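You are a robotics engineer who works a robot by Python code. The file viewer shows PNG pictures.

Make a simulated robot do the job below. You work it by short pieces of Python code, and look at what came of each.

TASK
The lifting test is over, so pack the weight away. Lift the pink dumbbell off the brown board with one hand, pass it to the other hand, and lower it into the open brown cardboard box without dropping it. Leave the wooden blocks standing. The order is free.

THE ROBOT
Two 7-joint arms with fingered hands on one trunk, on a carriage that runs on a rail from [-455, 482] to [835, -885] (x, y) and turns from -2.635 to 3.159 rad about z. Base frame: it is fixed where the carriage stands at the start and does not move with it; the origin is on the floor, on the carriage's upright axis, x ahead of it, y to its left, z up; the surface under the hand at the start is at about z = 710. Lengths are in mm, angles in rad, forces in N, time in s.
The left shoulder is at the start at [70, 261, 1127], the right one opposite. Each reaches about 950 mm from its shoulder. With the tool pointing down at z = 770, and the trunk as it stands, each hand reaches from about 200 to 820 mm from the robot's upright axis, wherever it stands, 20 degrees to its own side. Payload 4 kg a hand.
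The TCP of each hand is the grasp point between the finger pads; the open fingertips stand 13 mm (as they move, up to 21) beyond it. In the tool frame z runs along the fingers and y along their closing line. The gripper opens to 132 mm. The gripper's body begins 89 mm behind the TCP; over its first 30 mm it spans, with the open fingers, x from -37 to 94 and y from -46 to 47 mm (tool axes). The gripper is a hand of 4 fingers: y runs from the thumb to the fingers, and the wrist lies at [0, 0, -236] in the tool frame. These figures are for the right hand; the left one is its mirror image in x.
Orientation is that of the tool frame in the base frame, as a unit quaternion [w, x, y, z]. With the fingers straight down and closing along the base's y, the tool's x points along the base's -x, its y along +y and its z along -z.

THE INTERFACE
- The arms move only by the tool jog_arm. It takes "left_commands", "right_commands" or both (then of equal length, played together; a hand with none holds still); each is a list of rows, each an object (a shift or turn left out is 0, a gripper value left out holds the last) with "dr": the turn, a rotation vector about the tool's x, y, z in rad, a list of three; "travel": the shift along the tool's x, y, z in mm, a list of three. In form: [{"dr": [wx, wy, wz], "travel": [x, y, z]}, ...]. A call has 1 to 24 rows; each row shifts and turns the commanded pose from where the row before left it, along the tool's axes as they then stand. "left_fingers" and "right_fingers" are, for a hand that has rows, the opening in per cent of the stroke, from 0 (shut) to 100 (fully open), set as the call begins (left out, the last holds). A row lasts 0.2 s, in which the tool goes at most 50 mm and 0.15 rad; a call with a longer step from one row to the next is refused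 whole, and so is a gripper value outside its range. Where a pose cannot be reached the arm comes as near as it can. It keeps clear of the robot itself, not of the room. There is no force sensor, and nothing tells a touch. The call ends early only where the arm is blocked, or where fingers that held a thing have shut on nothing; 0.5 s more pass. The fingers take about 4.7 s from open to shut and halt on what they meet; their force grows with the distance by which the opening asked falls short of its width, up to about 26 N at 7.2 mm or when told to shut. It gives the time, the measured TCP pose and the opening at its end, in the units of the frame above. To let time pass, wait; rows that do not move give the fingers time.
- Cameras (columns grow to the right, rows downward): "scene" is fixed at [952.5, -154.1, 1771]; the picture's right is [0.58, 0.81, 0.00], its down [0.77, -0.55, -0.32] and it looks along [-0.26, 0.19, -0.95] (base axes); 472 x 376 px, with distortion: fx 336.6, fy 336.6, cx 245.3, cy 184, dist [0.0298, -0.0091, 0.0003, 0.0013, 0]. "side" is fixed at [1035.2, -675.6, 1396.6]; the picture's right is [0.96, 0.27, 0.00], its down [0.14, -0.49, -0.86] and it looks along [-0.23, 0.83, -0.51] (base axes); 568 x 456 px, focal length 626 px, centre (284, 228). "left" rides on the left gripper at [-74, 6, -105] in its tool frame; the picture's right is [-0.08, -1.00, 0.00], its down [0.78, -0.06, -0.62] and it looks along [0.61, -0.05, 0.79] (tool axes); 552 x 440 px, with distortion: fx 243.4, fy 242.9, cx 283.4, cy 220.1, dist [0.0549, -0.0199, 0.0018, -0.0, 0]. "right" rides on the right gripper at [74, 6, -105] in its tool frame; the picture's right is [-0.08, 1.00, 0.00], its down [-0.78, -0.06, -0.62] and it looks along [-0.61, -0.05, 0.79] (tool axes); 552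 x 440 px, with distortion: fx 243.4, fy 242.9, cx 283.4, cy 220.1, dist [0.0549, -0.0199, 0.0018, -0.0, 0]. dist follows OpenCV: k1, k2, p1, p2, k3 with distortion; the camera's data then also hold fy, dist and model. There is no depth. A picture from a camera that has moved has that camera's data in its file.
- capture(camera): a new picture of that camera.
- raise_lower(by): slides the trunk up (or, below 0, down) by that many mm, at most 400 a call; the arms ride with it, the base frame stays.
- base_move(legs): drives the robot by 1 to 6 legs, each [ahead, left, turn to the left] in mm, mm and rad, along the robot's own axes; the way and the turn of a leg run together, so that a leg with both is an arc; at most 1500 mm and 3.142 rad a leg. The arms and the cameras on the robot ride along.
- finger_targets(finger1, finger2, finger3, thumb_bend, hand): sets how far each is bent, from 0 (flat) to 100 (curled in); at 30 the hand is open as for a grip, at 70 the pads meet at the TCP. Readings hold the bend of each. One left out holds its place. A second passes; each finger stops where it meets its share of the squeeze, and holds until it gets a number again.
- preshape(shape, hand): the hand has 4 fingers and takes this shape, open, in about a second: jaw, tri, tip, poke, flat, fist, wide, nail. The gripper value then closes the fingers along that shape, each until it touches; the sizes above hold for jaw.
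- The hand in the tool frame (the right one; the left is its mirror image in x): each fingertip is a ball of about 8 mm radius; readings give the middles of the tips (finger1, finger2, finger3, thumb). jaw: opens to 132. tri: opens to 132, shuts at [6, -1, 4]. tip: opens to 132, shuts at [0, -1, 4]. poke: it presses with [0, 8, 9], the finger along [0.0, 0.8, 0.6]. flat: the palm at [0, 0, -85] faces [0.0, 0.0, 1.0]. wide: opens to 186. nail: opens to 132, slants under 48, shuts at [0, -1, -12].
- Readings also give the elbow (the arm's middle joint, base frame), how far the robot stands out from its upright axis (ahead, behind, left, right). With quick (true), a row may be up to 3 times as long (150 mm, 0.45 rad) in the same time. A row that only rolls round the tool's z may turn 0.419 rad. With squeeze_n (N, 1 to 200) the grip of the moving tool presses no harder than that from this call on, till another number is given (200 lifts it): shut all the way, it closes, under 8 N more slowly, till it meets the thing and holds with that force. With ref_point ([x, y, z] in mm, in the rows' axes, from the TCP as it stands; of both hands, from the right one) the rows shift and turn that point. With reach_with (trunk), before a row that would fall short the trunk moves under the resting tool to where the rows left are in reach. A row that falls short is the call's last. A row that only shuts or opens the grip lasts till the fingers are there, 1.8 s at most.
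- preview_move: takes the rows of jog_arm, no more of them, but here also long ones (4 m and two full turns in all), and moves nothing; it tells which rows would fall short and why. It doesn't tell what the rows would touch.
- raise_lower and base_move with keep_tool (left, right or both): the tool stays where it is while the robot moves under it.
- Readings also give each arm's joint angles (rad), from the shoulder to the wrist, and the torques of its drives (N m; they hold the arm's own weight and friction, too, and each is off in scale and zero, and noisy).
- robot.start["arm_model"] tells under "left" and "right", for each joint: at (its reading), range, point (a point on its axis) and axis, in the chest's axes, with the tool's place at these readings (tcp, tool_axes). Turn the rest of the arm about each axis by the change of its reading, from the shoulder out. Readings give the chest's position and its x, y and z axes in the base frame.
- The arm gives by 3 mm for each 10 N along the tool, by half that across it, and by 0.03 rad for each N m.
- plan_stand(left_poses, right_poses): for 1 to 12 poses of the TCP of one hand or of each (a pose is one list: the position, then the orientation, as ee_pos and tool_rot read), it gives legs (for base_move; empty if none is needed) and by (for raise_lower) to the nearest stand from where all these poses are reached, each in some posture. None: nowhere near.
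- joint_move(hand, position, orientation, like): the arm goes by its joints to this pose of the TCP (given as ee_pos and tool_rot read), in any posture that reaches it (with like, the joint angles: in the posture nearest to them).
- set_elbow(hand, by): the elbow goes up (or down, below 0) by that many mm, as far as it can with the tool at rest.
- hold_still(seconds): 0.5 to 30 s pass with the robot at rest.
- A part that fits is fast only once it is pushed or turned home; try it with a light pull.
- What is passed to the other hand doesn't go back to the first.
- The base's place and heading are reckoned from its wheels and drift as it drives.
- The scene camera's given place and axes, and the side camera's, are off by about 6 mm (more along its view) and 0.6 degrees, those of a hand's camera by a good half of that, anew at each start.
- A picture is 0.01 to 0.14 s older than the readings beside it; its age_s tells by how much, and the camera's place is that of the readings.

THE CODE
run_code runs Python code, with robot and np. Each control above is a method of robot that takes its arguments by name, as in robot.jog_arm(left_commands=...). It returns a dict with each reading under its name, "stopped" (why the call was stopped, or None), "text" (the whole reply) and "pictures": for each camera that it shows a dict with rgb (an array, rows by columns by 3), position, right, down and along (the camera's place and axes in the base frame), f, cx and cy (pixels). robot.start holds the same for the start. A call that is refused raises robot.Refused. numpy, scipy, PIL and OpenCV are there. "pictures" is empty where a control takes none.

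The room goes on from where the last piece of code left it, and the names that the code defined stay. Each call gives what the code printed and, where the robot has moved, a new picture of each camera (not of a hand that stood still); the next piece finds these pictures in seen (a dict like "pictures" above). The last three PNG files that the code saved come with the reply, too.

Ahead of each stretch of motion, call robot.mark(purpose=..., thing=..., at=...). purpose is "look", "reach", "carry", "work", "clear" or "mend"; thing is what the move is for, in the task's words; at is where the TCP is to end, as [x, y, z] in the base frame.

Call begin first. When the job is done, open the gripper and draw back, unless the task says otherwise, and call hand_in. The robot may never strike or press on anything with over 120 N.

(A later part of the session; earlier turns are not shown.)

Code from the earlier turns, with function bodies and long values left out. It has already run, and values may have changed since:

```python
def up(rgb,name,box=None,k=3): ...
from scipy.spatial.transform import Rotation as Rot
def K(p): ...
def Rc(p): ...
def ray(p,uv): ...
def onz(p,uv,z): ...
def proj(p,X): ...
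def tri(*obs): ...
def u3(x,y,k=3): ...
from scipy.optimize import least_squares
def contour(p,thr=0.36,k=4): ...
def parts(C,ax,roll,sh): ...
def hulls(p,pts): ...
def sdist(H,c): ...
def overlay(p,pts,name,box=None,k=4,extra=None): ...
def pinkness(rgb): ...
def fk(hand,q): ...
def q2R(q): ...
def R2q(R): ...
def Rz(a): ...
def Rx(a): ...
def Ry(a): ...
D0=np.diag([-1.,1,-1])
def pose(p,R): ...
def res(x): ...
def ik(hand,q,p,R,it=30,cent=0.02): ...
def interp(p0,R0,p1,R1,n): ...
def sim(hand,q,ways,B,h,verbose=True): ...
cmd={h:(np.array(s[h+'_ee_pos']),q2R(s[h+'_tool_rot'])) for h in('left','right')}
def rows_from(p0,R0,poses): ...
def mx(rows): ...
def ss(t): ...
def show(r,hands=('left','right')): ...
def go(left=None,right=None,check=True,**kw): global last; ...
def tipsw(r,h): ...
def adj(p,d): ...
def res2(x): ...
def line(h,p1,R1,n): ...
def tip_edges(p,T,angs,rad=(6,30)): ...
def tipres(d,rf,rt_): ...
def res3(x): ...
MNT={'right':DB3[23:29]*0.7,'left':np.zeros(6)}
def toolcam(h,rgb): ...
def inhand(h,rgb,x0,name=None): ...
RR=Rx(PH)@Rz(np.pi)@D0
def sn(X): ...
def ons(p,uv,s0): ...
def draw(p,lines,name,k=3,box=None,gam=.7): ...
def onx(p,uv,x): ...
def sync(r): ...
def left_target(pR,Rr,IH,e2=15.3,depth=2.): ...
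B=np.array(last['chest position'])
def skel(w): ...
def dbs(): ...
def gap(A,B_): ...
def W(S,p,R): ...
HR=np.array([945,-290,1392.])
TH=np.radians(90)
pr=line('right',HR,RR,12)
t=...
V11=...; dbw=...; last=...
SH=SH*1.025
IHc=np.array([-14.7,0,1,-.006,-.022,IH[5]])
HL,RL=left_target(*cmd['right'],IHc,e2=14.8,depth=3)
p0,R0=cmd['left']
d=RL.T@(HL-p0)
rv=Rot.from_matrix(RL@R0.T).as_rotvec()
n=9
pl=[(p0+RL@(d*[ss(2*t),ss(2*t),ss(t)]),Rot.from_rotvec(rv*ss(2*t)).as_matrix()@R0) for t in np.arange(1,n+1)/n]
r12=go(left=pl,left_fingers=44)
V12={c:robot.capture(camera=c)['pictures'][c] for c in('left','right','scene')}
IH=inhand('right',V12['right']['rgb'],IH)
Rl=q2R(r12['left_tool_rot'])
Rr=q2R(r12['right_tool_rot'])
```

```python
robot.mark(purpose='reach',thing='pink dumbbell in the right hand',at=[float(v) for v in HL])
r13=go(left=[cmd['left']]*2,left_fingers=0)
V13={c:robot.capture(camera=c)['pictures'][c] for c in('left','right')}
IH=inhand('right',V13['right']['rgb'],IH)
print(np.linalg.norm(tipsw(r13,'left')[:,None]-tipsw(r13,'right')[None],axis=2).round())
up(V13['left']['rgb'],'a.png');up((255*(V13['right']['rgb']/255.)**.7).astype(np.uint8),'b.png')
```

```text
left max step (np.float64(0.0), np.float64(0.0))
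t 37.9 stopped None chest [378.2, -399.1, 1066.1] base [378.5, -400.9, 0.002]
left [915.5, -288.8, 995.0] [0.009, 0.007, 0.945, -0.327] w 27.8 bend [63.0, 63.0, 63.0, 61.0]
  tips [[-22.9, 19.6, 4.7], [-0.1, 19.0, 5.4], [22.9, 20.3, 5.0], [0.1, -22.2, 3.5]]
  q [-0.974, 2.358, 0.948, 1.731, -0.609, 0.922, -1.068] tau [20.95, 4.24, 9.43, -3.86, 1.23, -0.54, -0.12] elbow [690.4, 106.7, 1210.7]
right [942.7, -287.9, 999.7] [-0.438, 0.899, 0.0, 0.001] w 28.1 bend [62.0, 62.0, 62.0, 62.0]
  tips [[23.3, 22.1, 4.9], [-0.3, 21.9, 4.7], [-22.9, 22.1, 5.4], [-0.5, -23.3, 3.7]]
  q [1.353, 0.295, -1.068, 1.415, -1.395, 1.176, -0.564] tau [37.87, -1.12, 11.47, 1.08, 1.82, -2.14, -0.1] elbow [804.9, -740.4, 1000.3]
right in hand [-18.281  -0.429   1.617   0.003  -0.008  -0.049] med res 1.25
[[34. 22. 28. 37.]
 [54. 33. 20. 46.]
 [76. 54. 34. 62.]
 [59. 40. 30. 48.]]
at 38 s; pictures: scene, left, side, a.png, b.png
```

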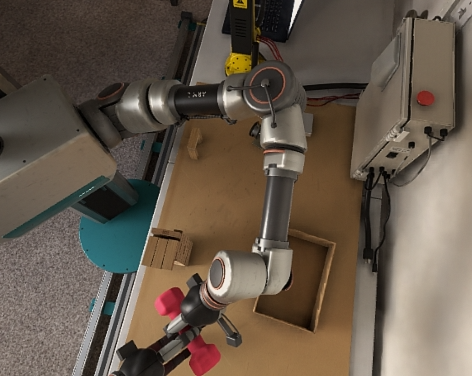

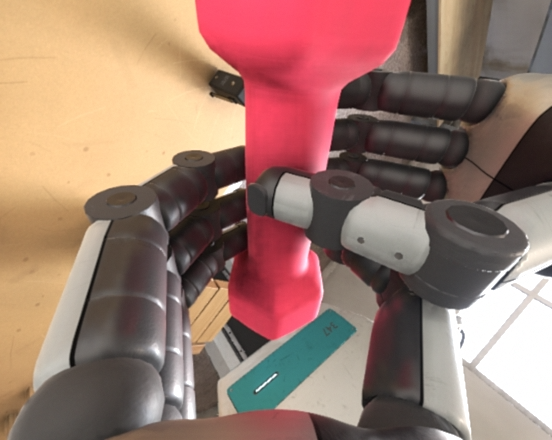

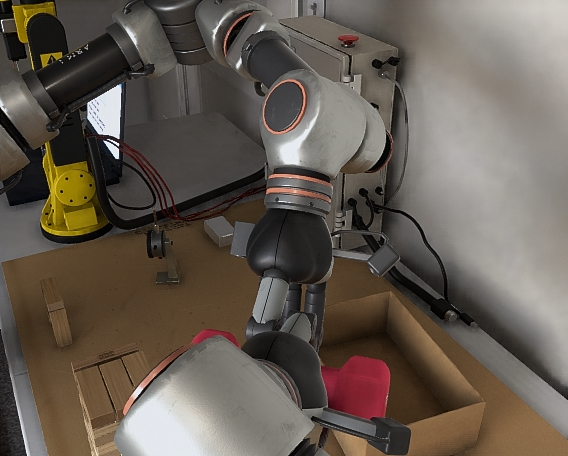

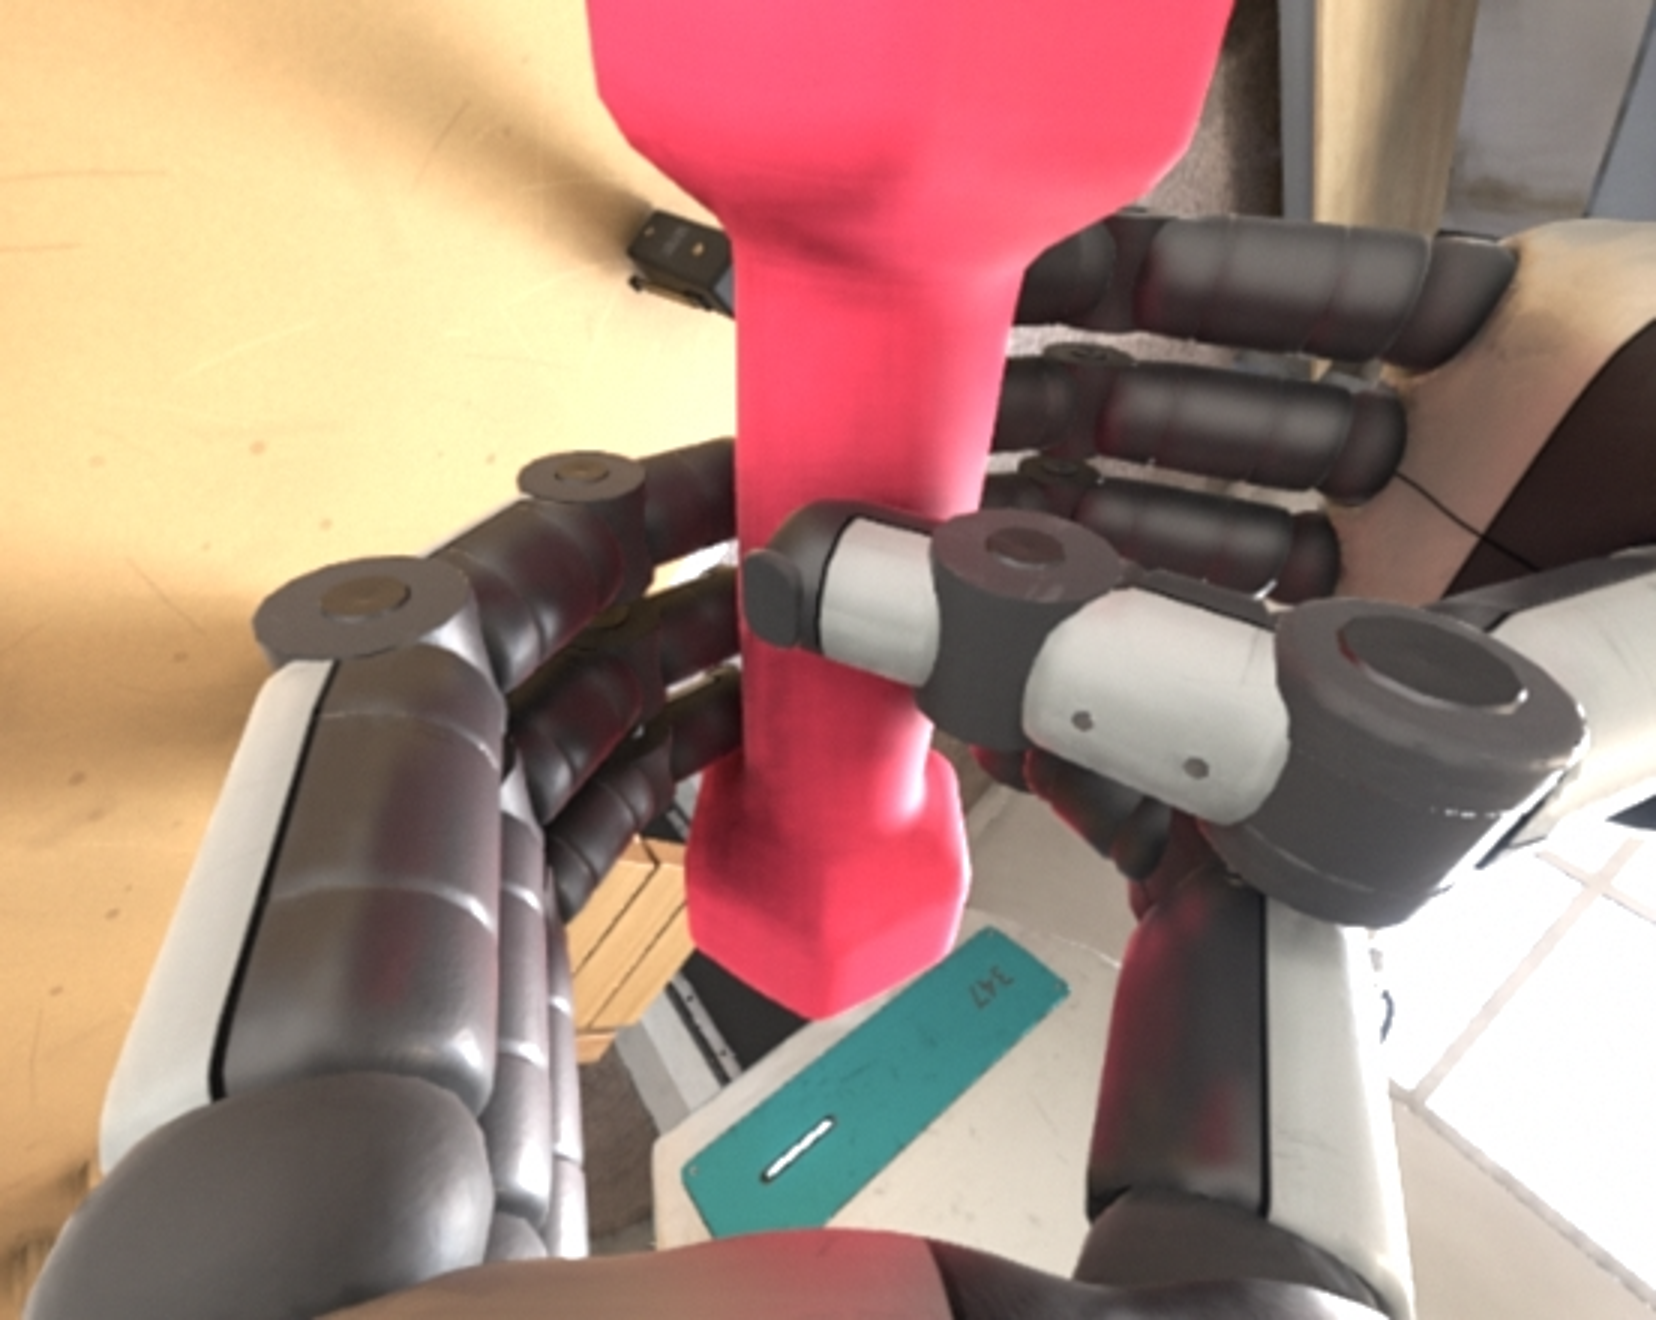

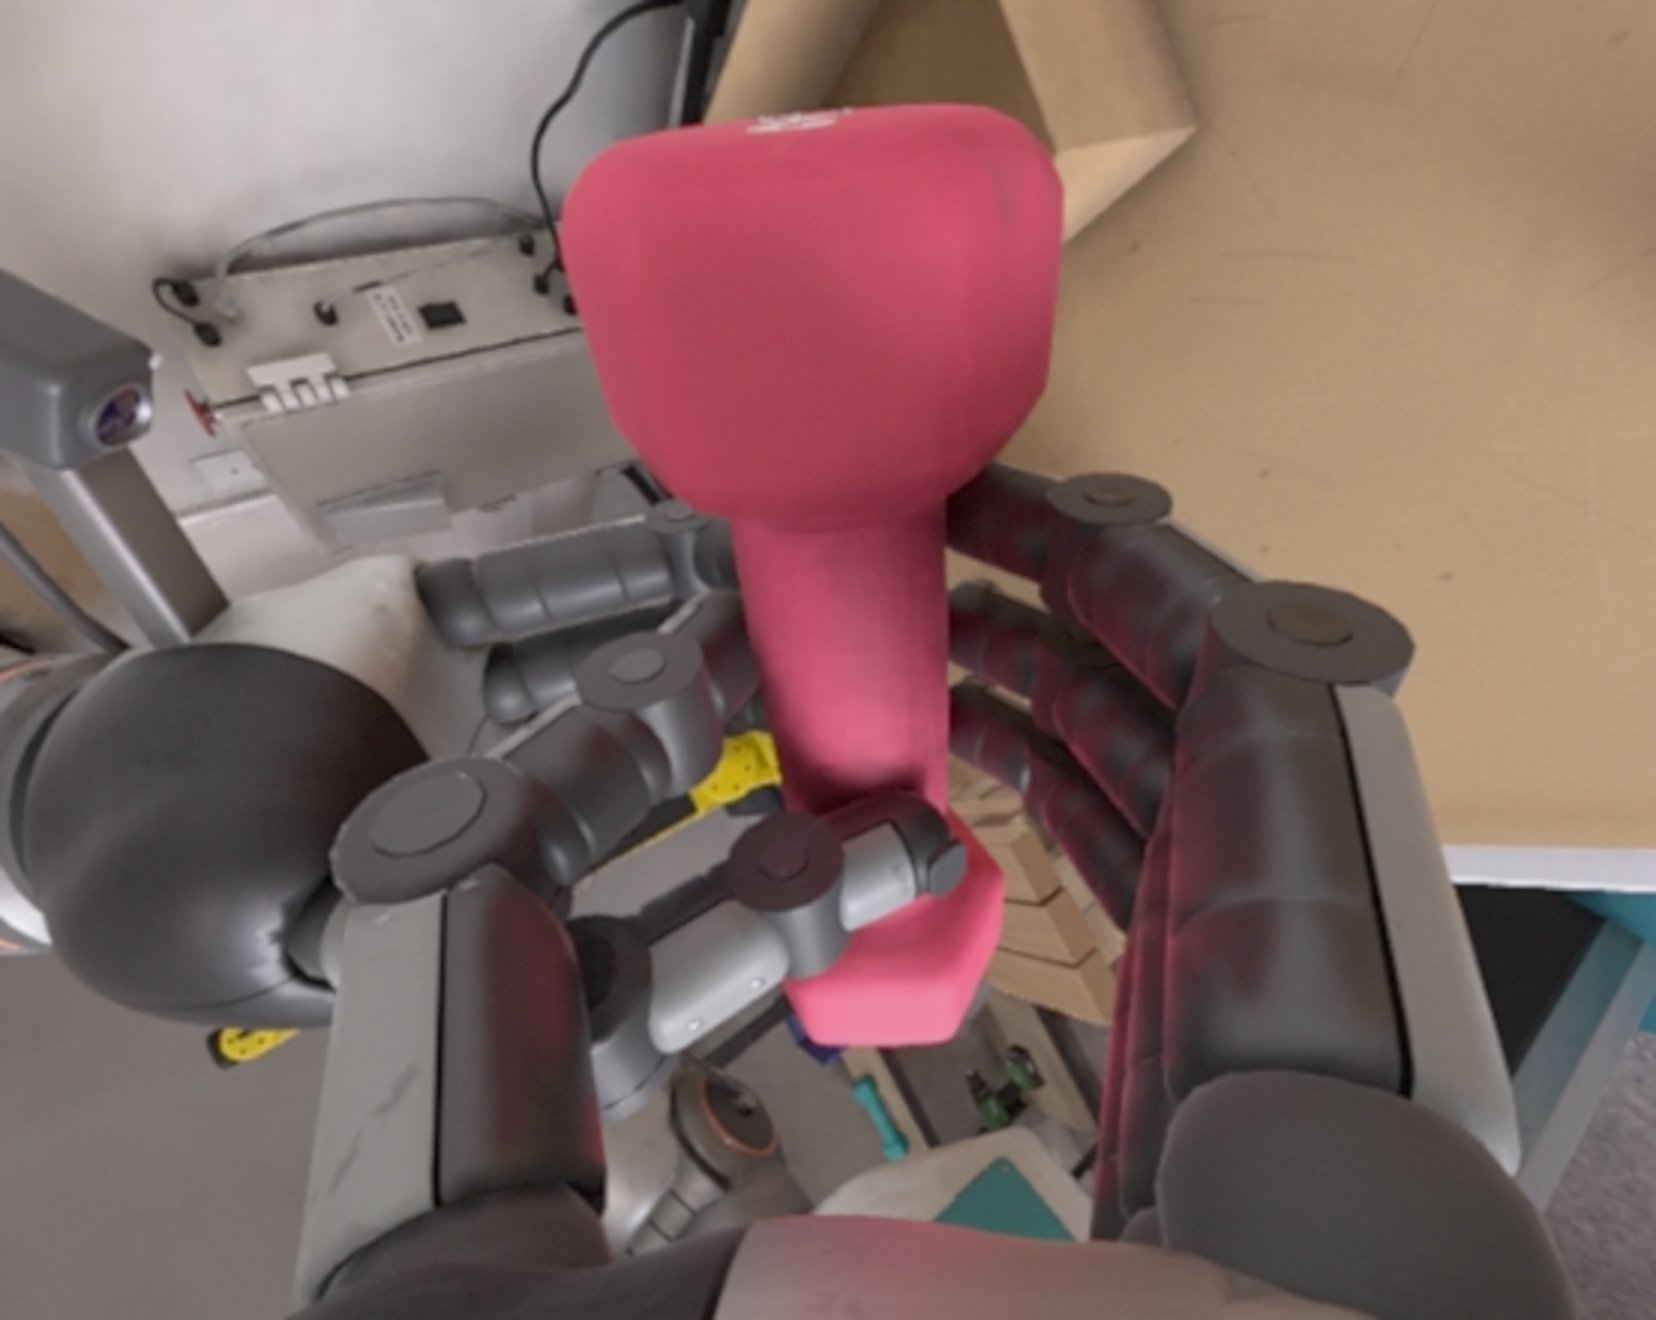

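```python
pR,Rr=cmd['right'];back=pR-110*Rr[:,2]
robot.mark(purpose='clear',thing='pink dumbbell, now in the left hand',at=[float(v) for v in back])
r14=go(right=[cmd['right']],right_fingers=45)
im=robot.capture(camera='left')['pictures']['left']['rgb']
m0=pinkness(V13['left']['rgb'])>.27;m1=pinkness(im)>.27;iou=(m0&m1).sum()/(m0|m1).sum();print('iou',iou)
if r14['right_grip_width']>52 and 22<r14['left_grip_width']<34 and iou>.75:
    r15=go(right=line('right',back,Rr,8))
    IL=inhand('left',robot.capture(camera='left')['pictures']['left']['rgb'],[-13.4,0,-4.9,0,0,.52],'a.png')
```

```text
right max step (np.float64(0.0), np.float64(0.0))
t 39.3 stopped None chest [378.2, -399.0, 1066.1] base [378.5, -400.9, 0.002]
left [914.0, -290.3, 994.2] [0.007, 0.006, 0.945, -0.328] w 27.8 bend [62.0, 62.0, 63.0, 61.0]
  tips [[-23.1, 20.5, 5.7], [0.4, 20.6, 4.7], [22.9, 20.3, 5.0], [1.0, -22.2, 1.7]]
  q [-0.977, 2.358, 0.948, 1.731, -0.607, 0.922, -1.07] tau [23.34, 3.98, 12.5, -4.51, 2.31, -1.07, -0.18] elbow [689.1, 107.4, 1207.5]
right [942.8, -287.8, 999.3] [-0.438, 0.899, -0.001, 0.001] w 58.8 bend [52.0, 52.0, 52.0, 52.0]
  tips [[22.6, 37.2, 4.8], [0.3, 38.4, 4.9], [-22.5, 36.7, 5.3], [0.2, -39.4, 4.3]]
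  q [1.351, 0.295, -1.066, 1.414, -1.395, 1.176, -0.564] tau [32.51, -0.74, 8.38, 0.84, 0.81, -1.14, -0.07] elbow [804.9, -740.4, 1000.3]
iou 0.8336083104185762
right max step (np.float64(20.2), np.float64(0.0))
t 42.1 stopped None chest [378.2, -399.1, 1066.1] base [378.5, -400.9, 0.002]
left [914.0, -290.5, 994.3] [0.007, 0.006, 0.945, -0.328] w 27.8 bend [62.0, 62.0, 63.0, 61.0]
  tips [[-23.1, 20.5, 5.7], [0.4, 20.6, 4.7], [22.9, 20.3, 5.0], [1.0, -22.2, 1.7]]
  q [-0.977, 2.358, 0.948, 1.731, -0.607, 0.922, -1.07] tau [23.67, 3.77, 12.77, -4.2, 2.27, -1.16, -0.13] elbow [689.1, 107.4, 1207.5]
right [943.7, -376.1, 1067.1] [-0.439, 0.899, 0.0, 0.0] w 59.2 bend [52.0, 52.0, 52.0, 52.0]
  tips [[22.6, 37.2, 4.8], [0.2, 37.0, 4.7], [-22.5, 36.7, 5.3], [0.2, -39.4, 4.3]]
  q [1.419, 0.447, -0.974, 1.459, -1.271, 1.319, -0.585] tau [31.08, 0.58, 8.01, 0.48, 0.89, -1.04, -0.11] elbow [793.2, -796.5, 1033.4]
left in hand [-11.32    1.85    7.316  -0.025  -0.204   0.462] med res 2.26
at 42 s; pictures: scene, right, side, a.png
```

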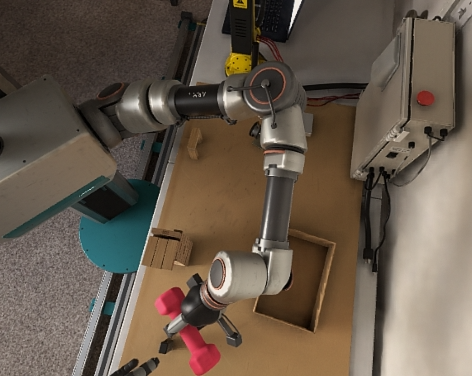

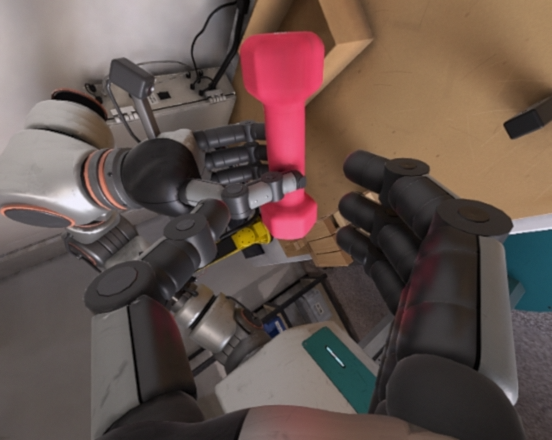

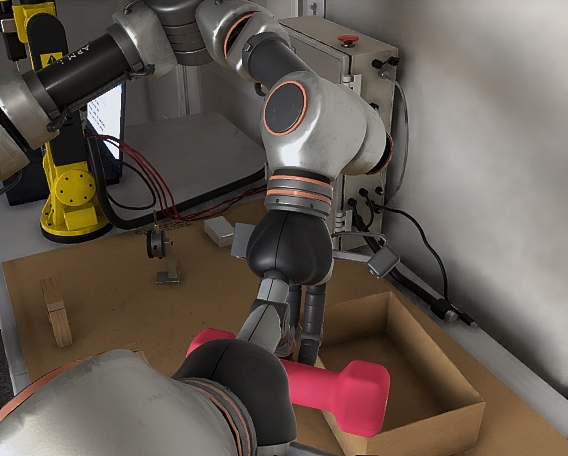

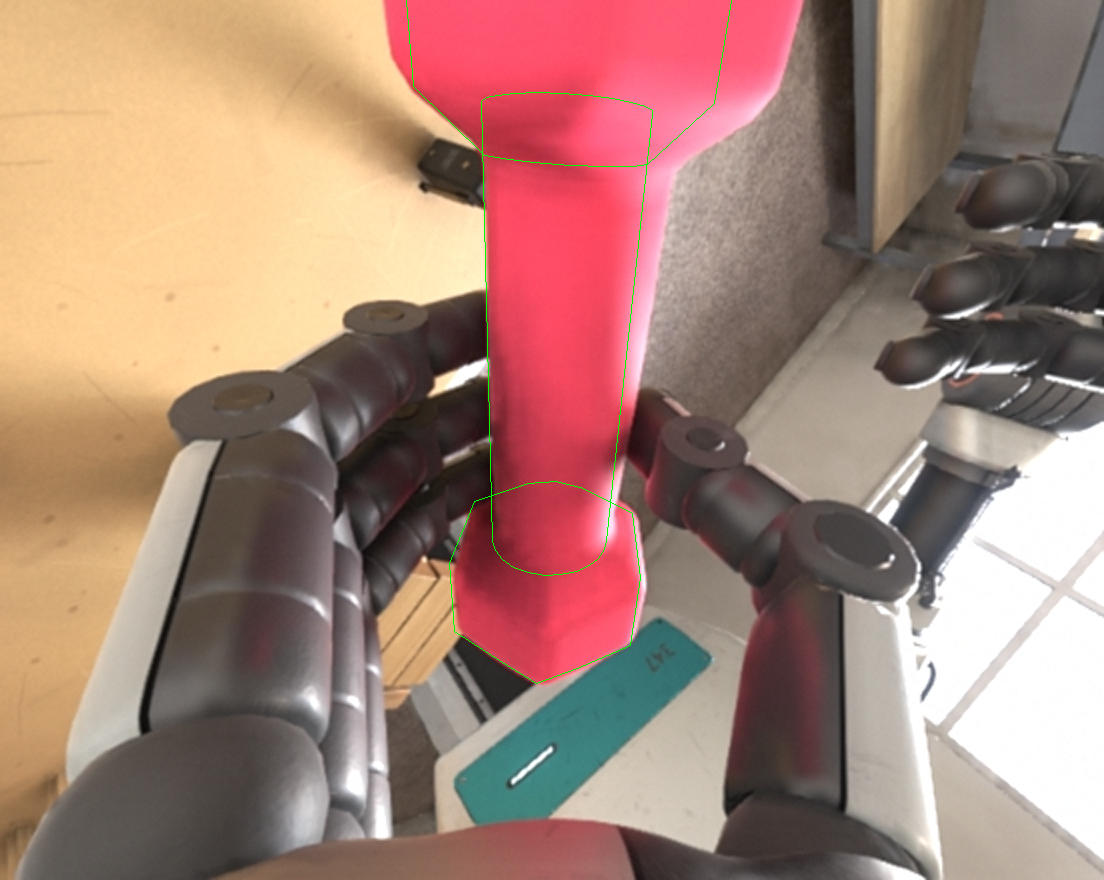

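```python
def inhand(h,rgb,x0,name=None):
    p=toolcam(h,rgb);c=contour(p,.22)[::10];c=c[c[:,1]>3]
    mk=lambda x:parts(x[:3],np.array([1,x[3],x[4]]),x[5],SH)
    f=least_squares(lambda x:sdist(hulls(p,mk(x)),c),x0,loss='cauchy',f_scale=2,x_scale=[1,1,1,.01,.01,.03])
    if name:overlay(p,mk(f.x),name,None,2)
    print(h,'in hand',f.x.round(3),'med res',np.median(np.abs(f.fun)).round(2));return f.x
IL=inhand('left',robot.capture(camera='left')['pictures']['left']['rgb'],[-13.4,0,-4.9,0,0,.52])
BX=np.array([[850.7,42,798],[983,138,798],[1128.5,-55.7,798],[993,-157.5,798]])
Bc=BX.mean(0);bl=BX[2]+BX[3]-BX[0]-BX[1];yaw=np.arctan2(bl[1],bl[0]);bw=Rz(yaw)@[0,1,0];print(Bc,yaw)
LAM=np.radians(18);RB=Rz(yaw)@Rx(LAM)@D0
ILc=np.array([-13.5,.5,-4.5])
Ct=Bc+19*bw;Ct[2]=865;T=Ct-RB@ILc;print(T)
p0,R0=cmd['left'];rv=Rot.from_matrix(RB@R0.T).as_rotvec();n=20
pl=[(np.r_[p0[:2]+(T-p0)[:2]*ss(t/.95),p0[2]+(T-p0)[2]*ss((t-.25)/.75)],Rot.from_rotvec(rv*ss(t/.95)).as_matrix()@R0) for t in np.arange(1,n+1)/n]
t=robot.preview_move(left_commands=rows_from(p0,R0,pl+[(T-[0,0,125],RB)]))['text'];print(t)
if t.startswith('every row') and abs(IL[4])<.1:
    robot.mark(purpose='carry',thing='pink dumbbell, into the open brown cardboard box',at=[float(T[0]),float(T[1]),740.])
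    r16=go(left=pl)
    V16={c:robot.capture(camera=c)['pictures'][c] for c in('left','right','side','scene')}
    IL=inhand('left',V16['left']['rgb'],IL)
    ln=[('',np.vstack([BX,BX[:1]])),('',np.vstack([BX,BX[:1]])*[1,1,0]+[0,0,714])]
    draw(adj(V16['left'],MNT['left']),ln,'a.png',3,gam=.8);draw(V16['side'],ln,'b.png',4,(220,130,568,456));draw(adj(V16['right'],MNT['right']),ln,'c.png',4,(120,0,420,220))
```

```text
left in hand [-13.251   1.269  -0.146  -0.015  -0.1     0.48 ] med res 2.13
[988.8  -8.3 798. ] -0.9389521893547546
[996.89668522  14.35618754 860.56573718]
every row is in reach
left fingertips at the last pose, as now bent (base frame): [[1029.0, 8.0, 734.0], [1015.0, 27.0, 735.0], [1000.0, 45.0, 735.0], [981.0, 2.0, 725.0]]
left max step (np.float64(27.7), np.float64(0.104))
t 46.4 stopped None chest [378.4, -398.7, 1066.0] base [378.5, -400.9, 0.002]
left [997.0, 15.3, 855.6] [0.068, 0.446, 0.882, 0.137] w 26.6 bend [63.0, 63.0, 63.0, 61.0]
  tips [[-22.8, 18.9, 5.1], [-0.6, 18.6, 5.6], [22.9, 18.5, 4.8], [0.3, -24.1, 3.5]]
  q [-0.942, 2.288, 0.679, 1.539, -1.438, 1.093, -1.958] tau [24.33, 8.48, 11.05, -4.56, 0.45, -0.53, 0.07] elbow [668.5, 130.6, 1197.4]
right [943.9, -375.7, 1067.0] [-0.439, 0.899, -0.001, 0.0] w 59.2 bend [52.0, 52.0, 52.0, 52.0]
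  tips [[22.6, 37.2, 4.8], [0.2, 37.0, 4.7], [-22.5, 36.7, 5.3], [0.2, -39.4, 4.3]]
  q [1.419, 0.447, -0.974, 1.459, -1.271, 1.319, -0.585] tau [31.43, -0.08, 8.26, 0.23, 0.83, -1.08, -0.11] elbow [793.2, -796.5, 1033.4]
left in hand [-13.541  -1.661  -2.772   0.007  -0.054   0.529] med res 1.28
at 46 s; pictures: scene, left, side, a.png, b.png, c.png
```

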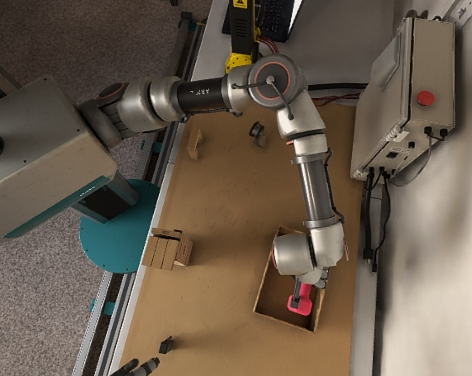

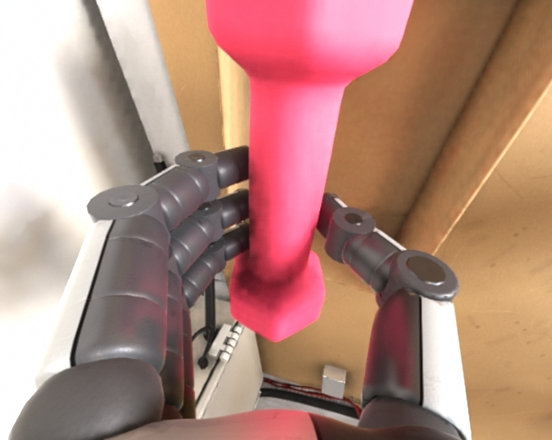

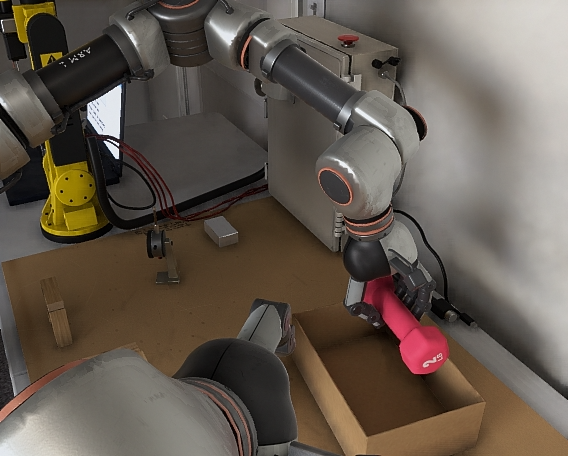

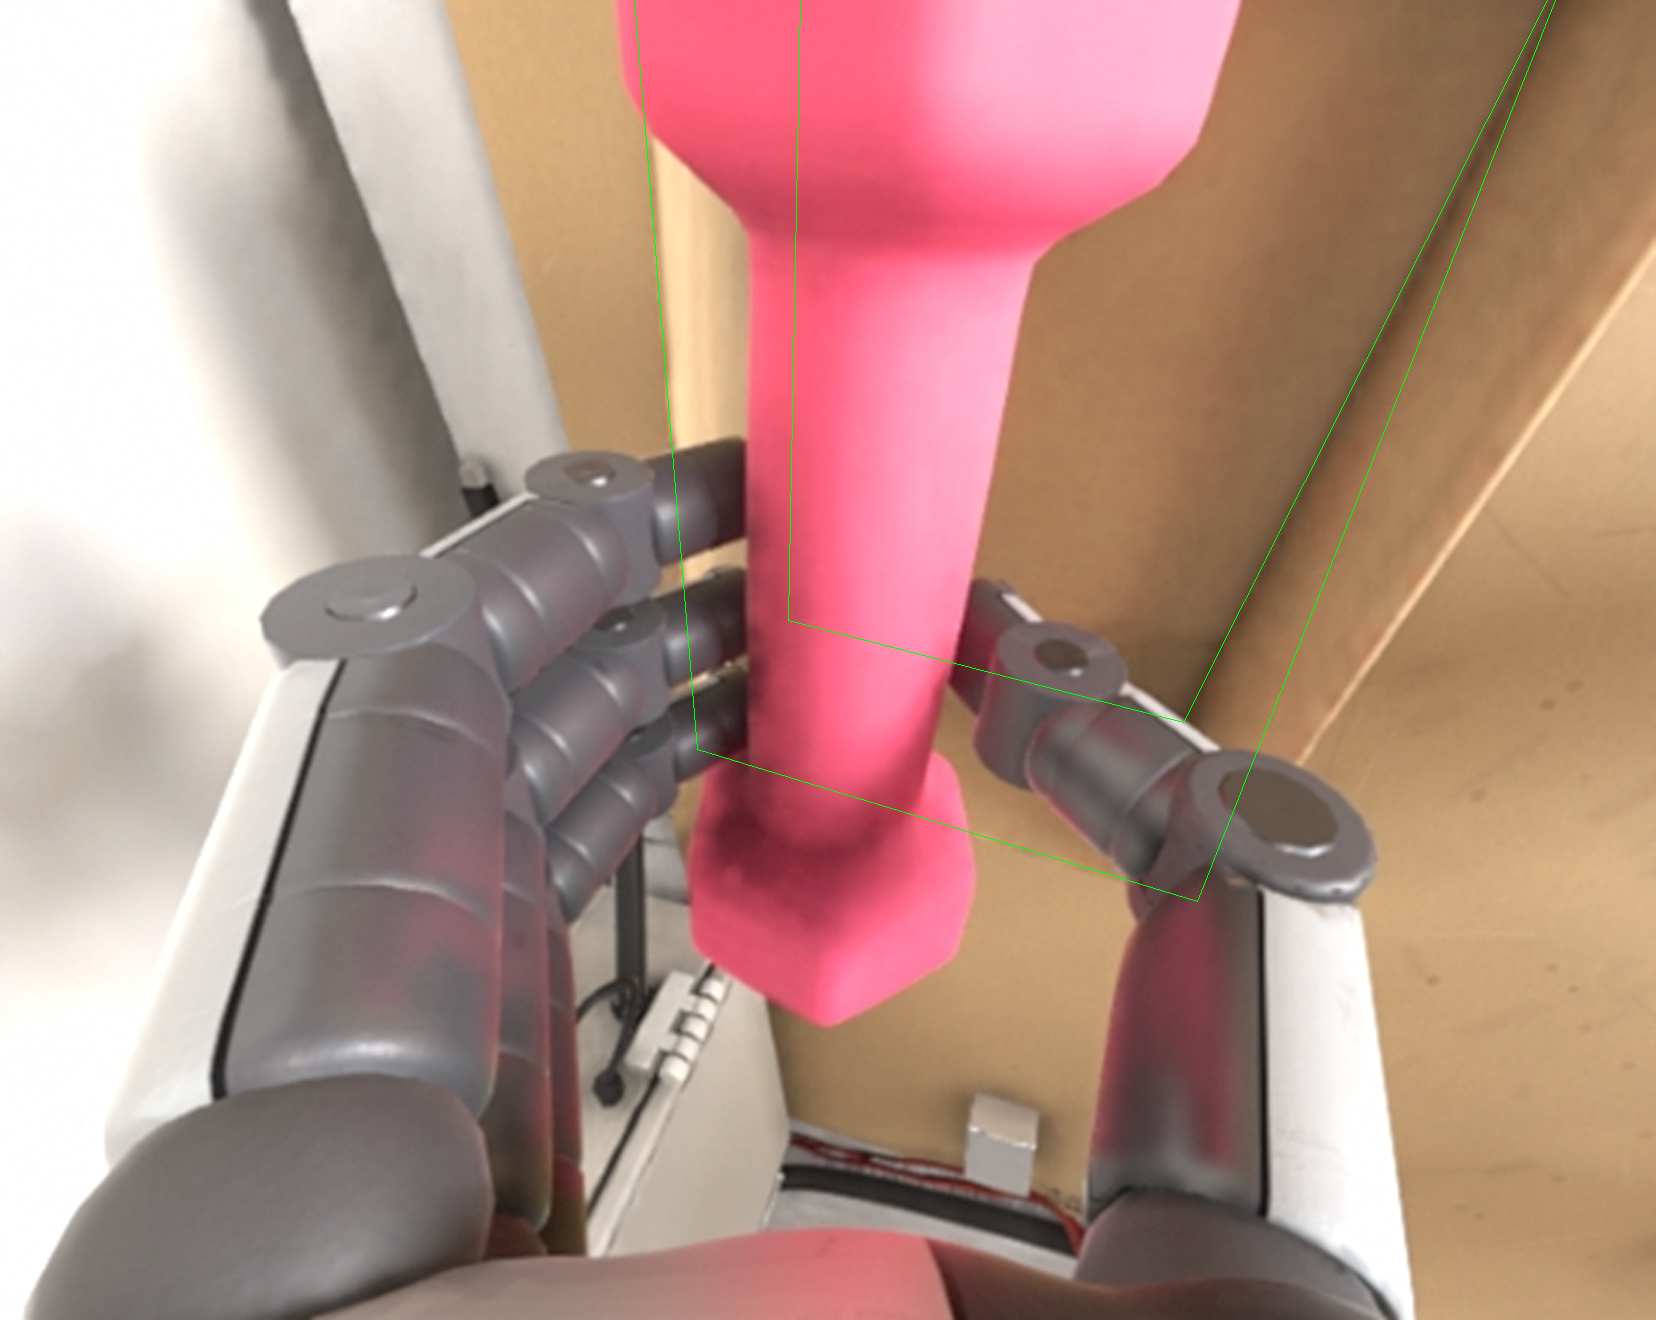

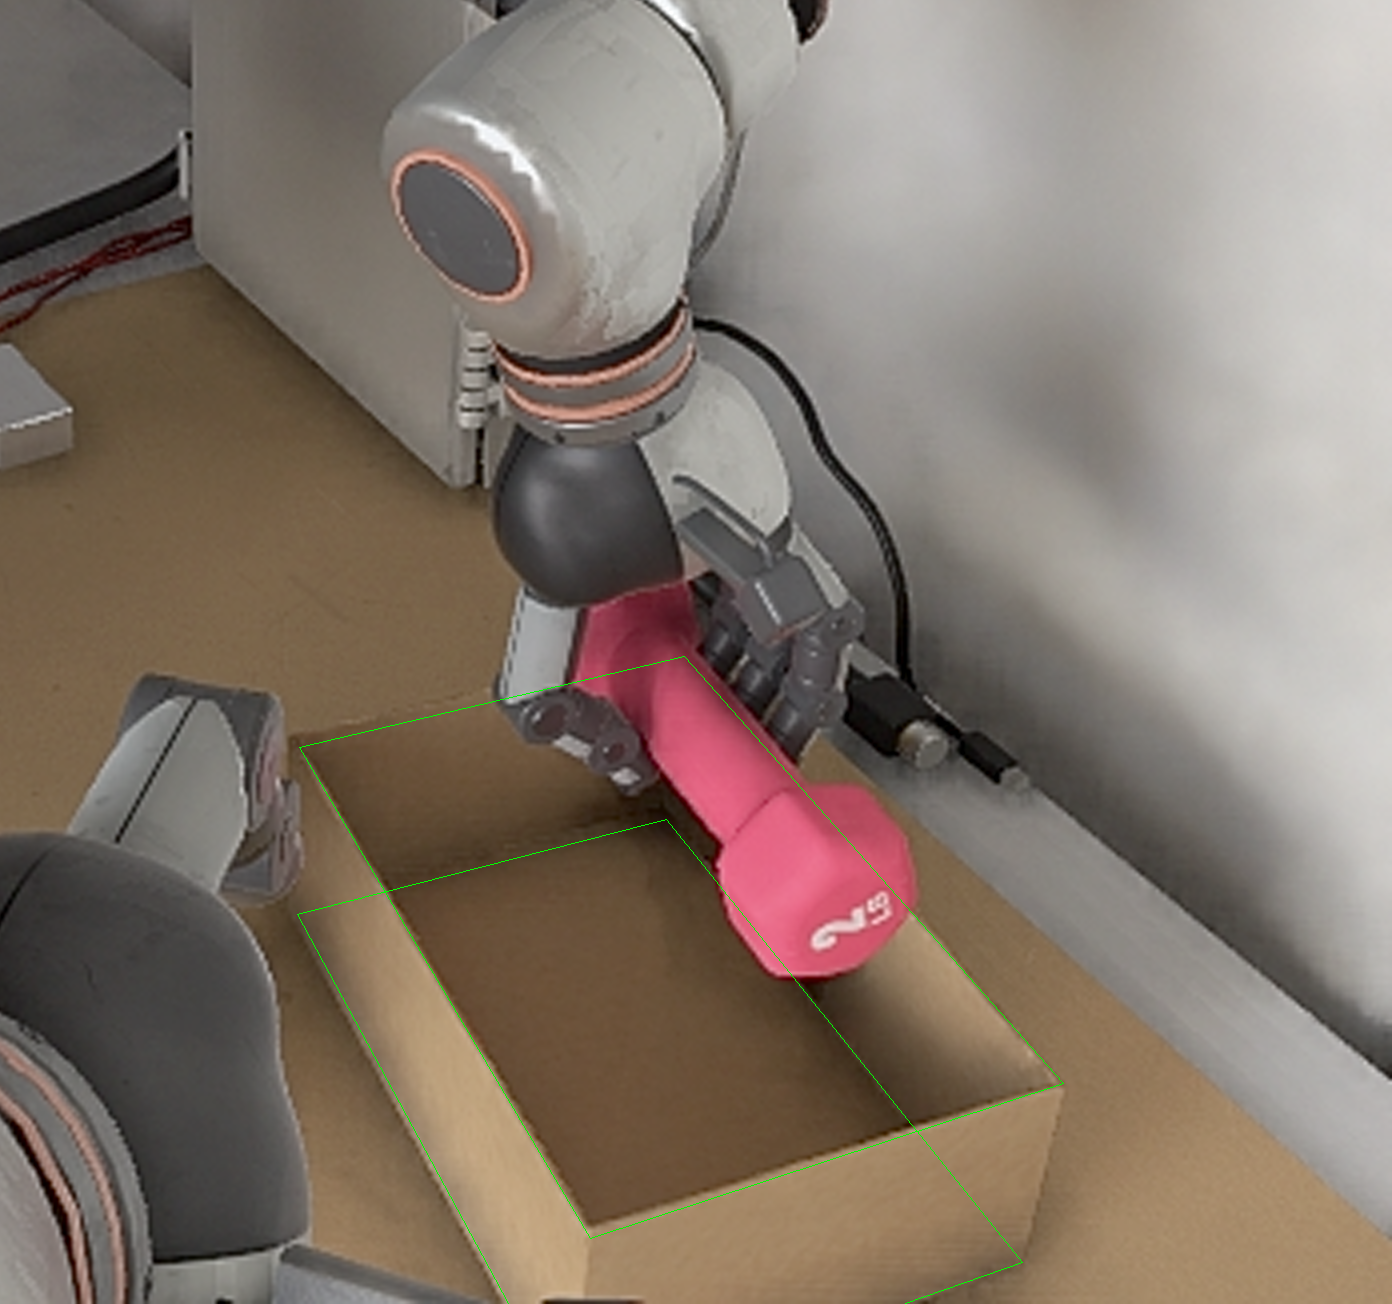

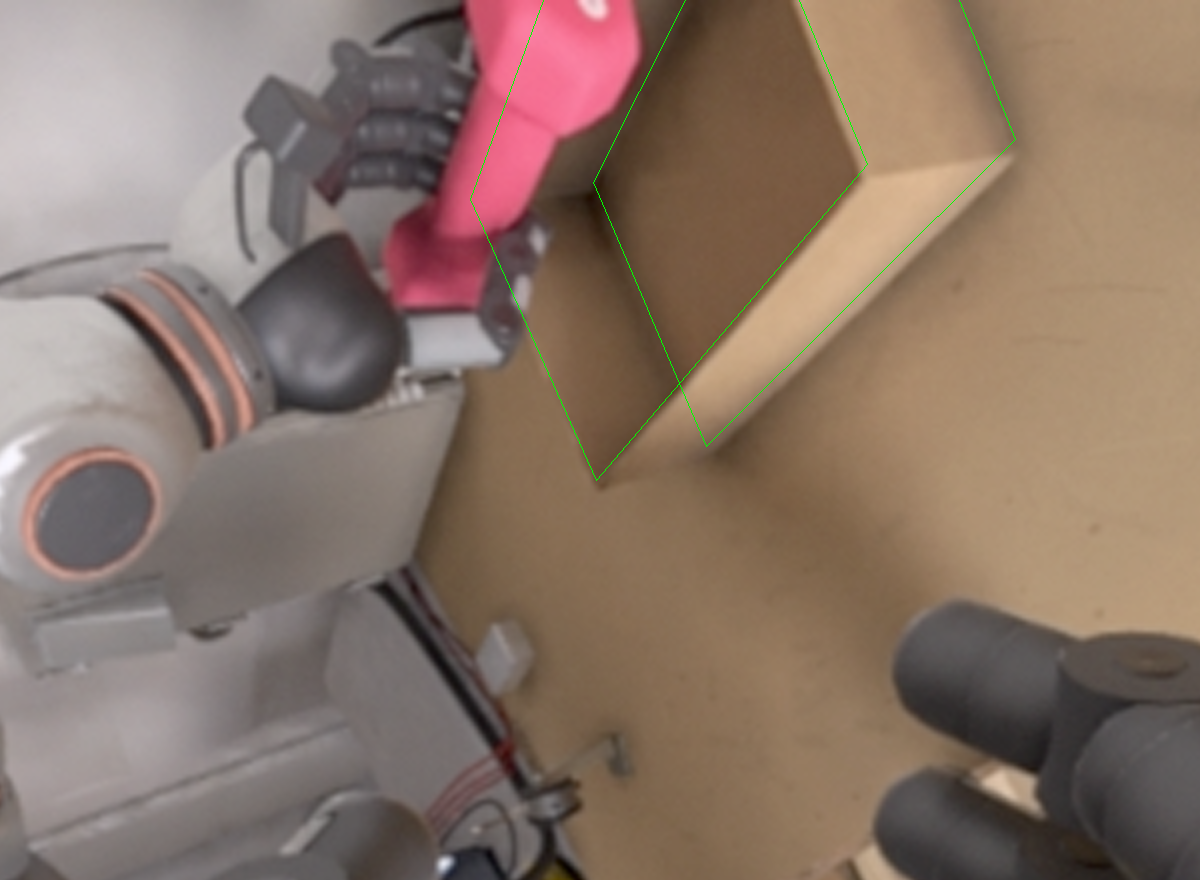

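```python
pL=adj(V16['left'],MNT['left']);bu=Rz(yaw)@[1,0,0]
lat=[]
for uv in[(655,170),(675,430),(1650,250),(1310,750)]:
    X=onz(pL,u3(*uv),797)-Bc;lat.append(X@bw);print(round(X@bu),round(X@bw,1))
off=float(np.clip(np.mean(lat),-6,6));print('box centre offset',off)
pm=np.array(last['left_ee_pos'])
T2=cmd['left'][0]+off*bw+[0,0,738.5-pm[2]]
p0=cmd['left'][0];n=13
pl=[(np.r_[p0[:2]+(T2-p0)[:2]*ss(2*t),p0[2]+(T2-p0)[2]*ss(1-(1-t)**1.35)],RB) for t in np.arange(1,n+1)/n]
print([round(p[2],1) for p,_ in pl])
robot.mark(purpose='carry',thing='pink dumbbell, into the open brown cardboard box',at=[float(T2[0]),float(T2[1]),738.])
r17=go(left=pl)
V17={c:robot.capture(camera=c)['pictures'][c] for c in('left','right','side')}
IL=inhand('left',V17['left']['rgb'],IL)
up(V17['left']['rgb'],'a.png');up((255*(V17['side']['rgb']/255.)**.7).astype(np.uint8),'b.png',(270,250,500,456),6);up((255*(V17['right']['rgb']/255.)**.7).astype(np.uint8),'c.png',(200,0,400,150),6)
```

```text
43 82.3
-10 82.3
49 -86.0
-58 -85.4
box centre offset -1.7119826303741164
[np.float64(857.1), np.float64(848.2), np.float64(835.5), np.float64(820.8), np.float64(805.4), np.float64(790.4), np.float64(776.8), np.float64(765.2), np.float64(756.1), np.float64(749.6), np.float64(745.6), np.float64(743.8), np.float64(743.5)]
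left max step (np.float64(15.4), np.float64(0.0))
t 49.7 stopped None chest [378.0, -398.8, 1065.9] base [378.5, -400.9, 0.002]
left [995.8, 13.1, 741.0] [0.07, 0.444, 0.883, 0.136] w 26.6 bend [63.0, 63.0, 63.0, 61.0]
  tips [[-22.8, 18.9, 5.1], [-0.6, 18.6, 5.6], [22.9, 18.5, 4.8], [0.3, -24.1, 3.5]]
  q [-1.133, 2.356, 0.599, 1.506, -1.513, 0.857, -1.847] tau [24.85, 5.32, 8.81, -3.29, 0.52, -0.41, -0.15] elbow [710.0, 113.4, 1159.8]
right [943.5, -375.8, 1067.1] [-0.439, 0.899, -0.001, 0.0] w 59.2 bend [52.0, 52.0, 52.0, 52.0]
  tips [[22.6, 37.2, 4.8], [0.2, 37.0, 4.7], [-22.5, 36.7, 5.3], [0.2, -39.4, 4.3]]
  q [1.419, 0.447, -0.974, 1.459, -1.271, 1.319, -0.585] tau [32.09, 0.27, 7.96, 0.28, 0.83, -1.09, -0.06] elbow [793.2, -796.5, 1033.4]
left in hand [-14.312  -1.481  -5.975   0.004   0.003   0.555] med res 0.74
at 50 s; pictures: scene, left, side, a.png, b.png, c.png
```

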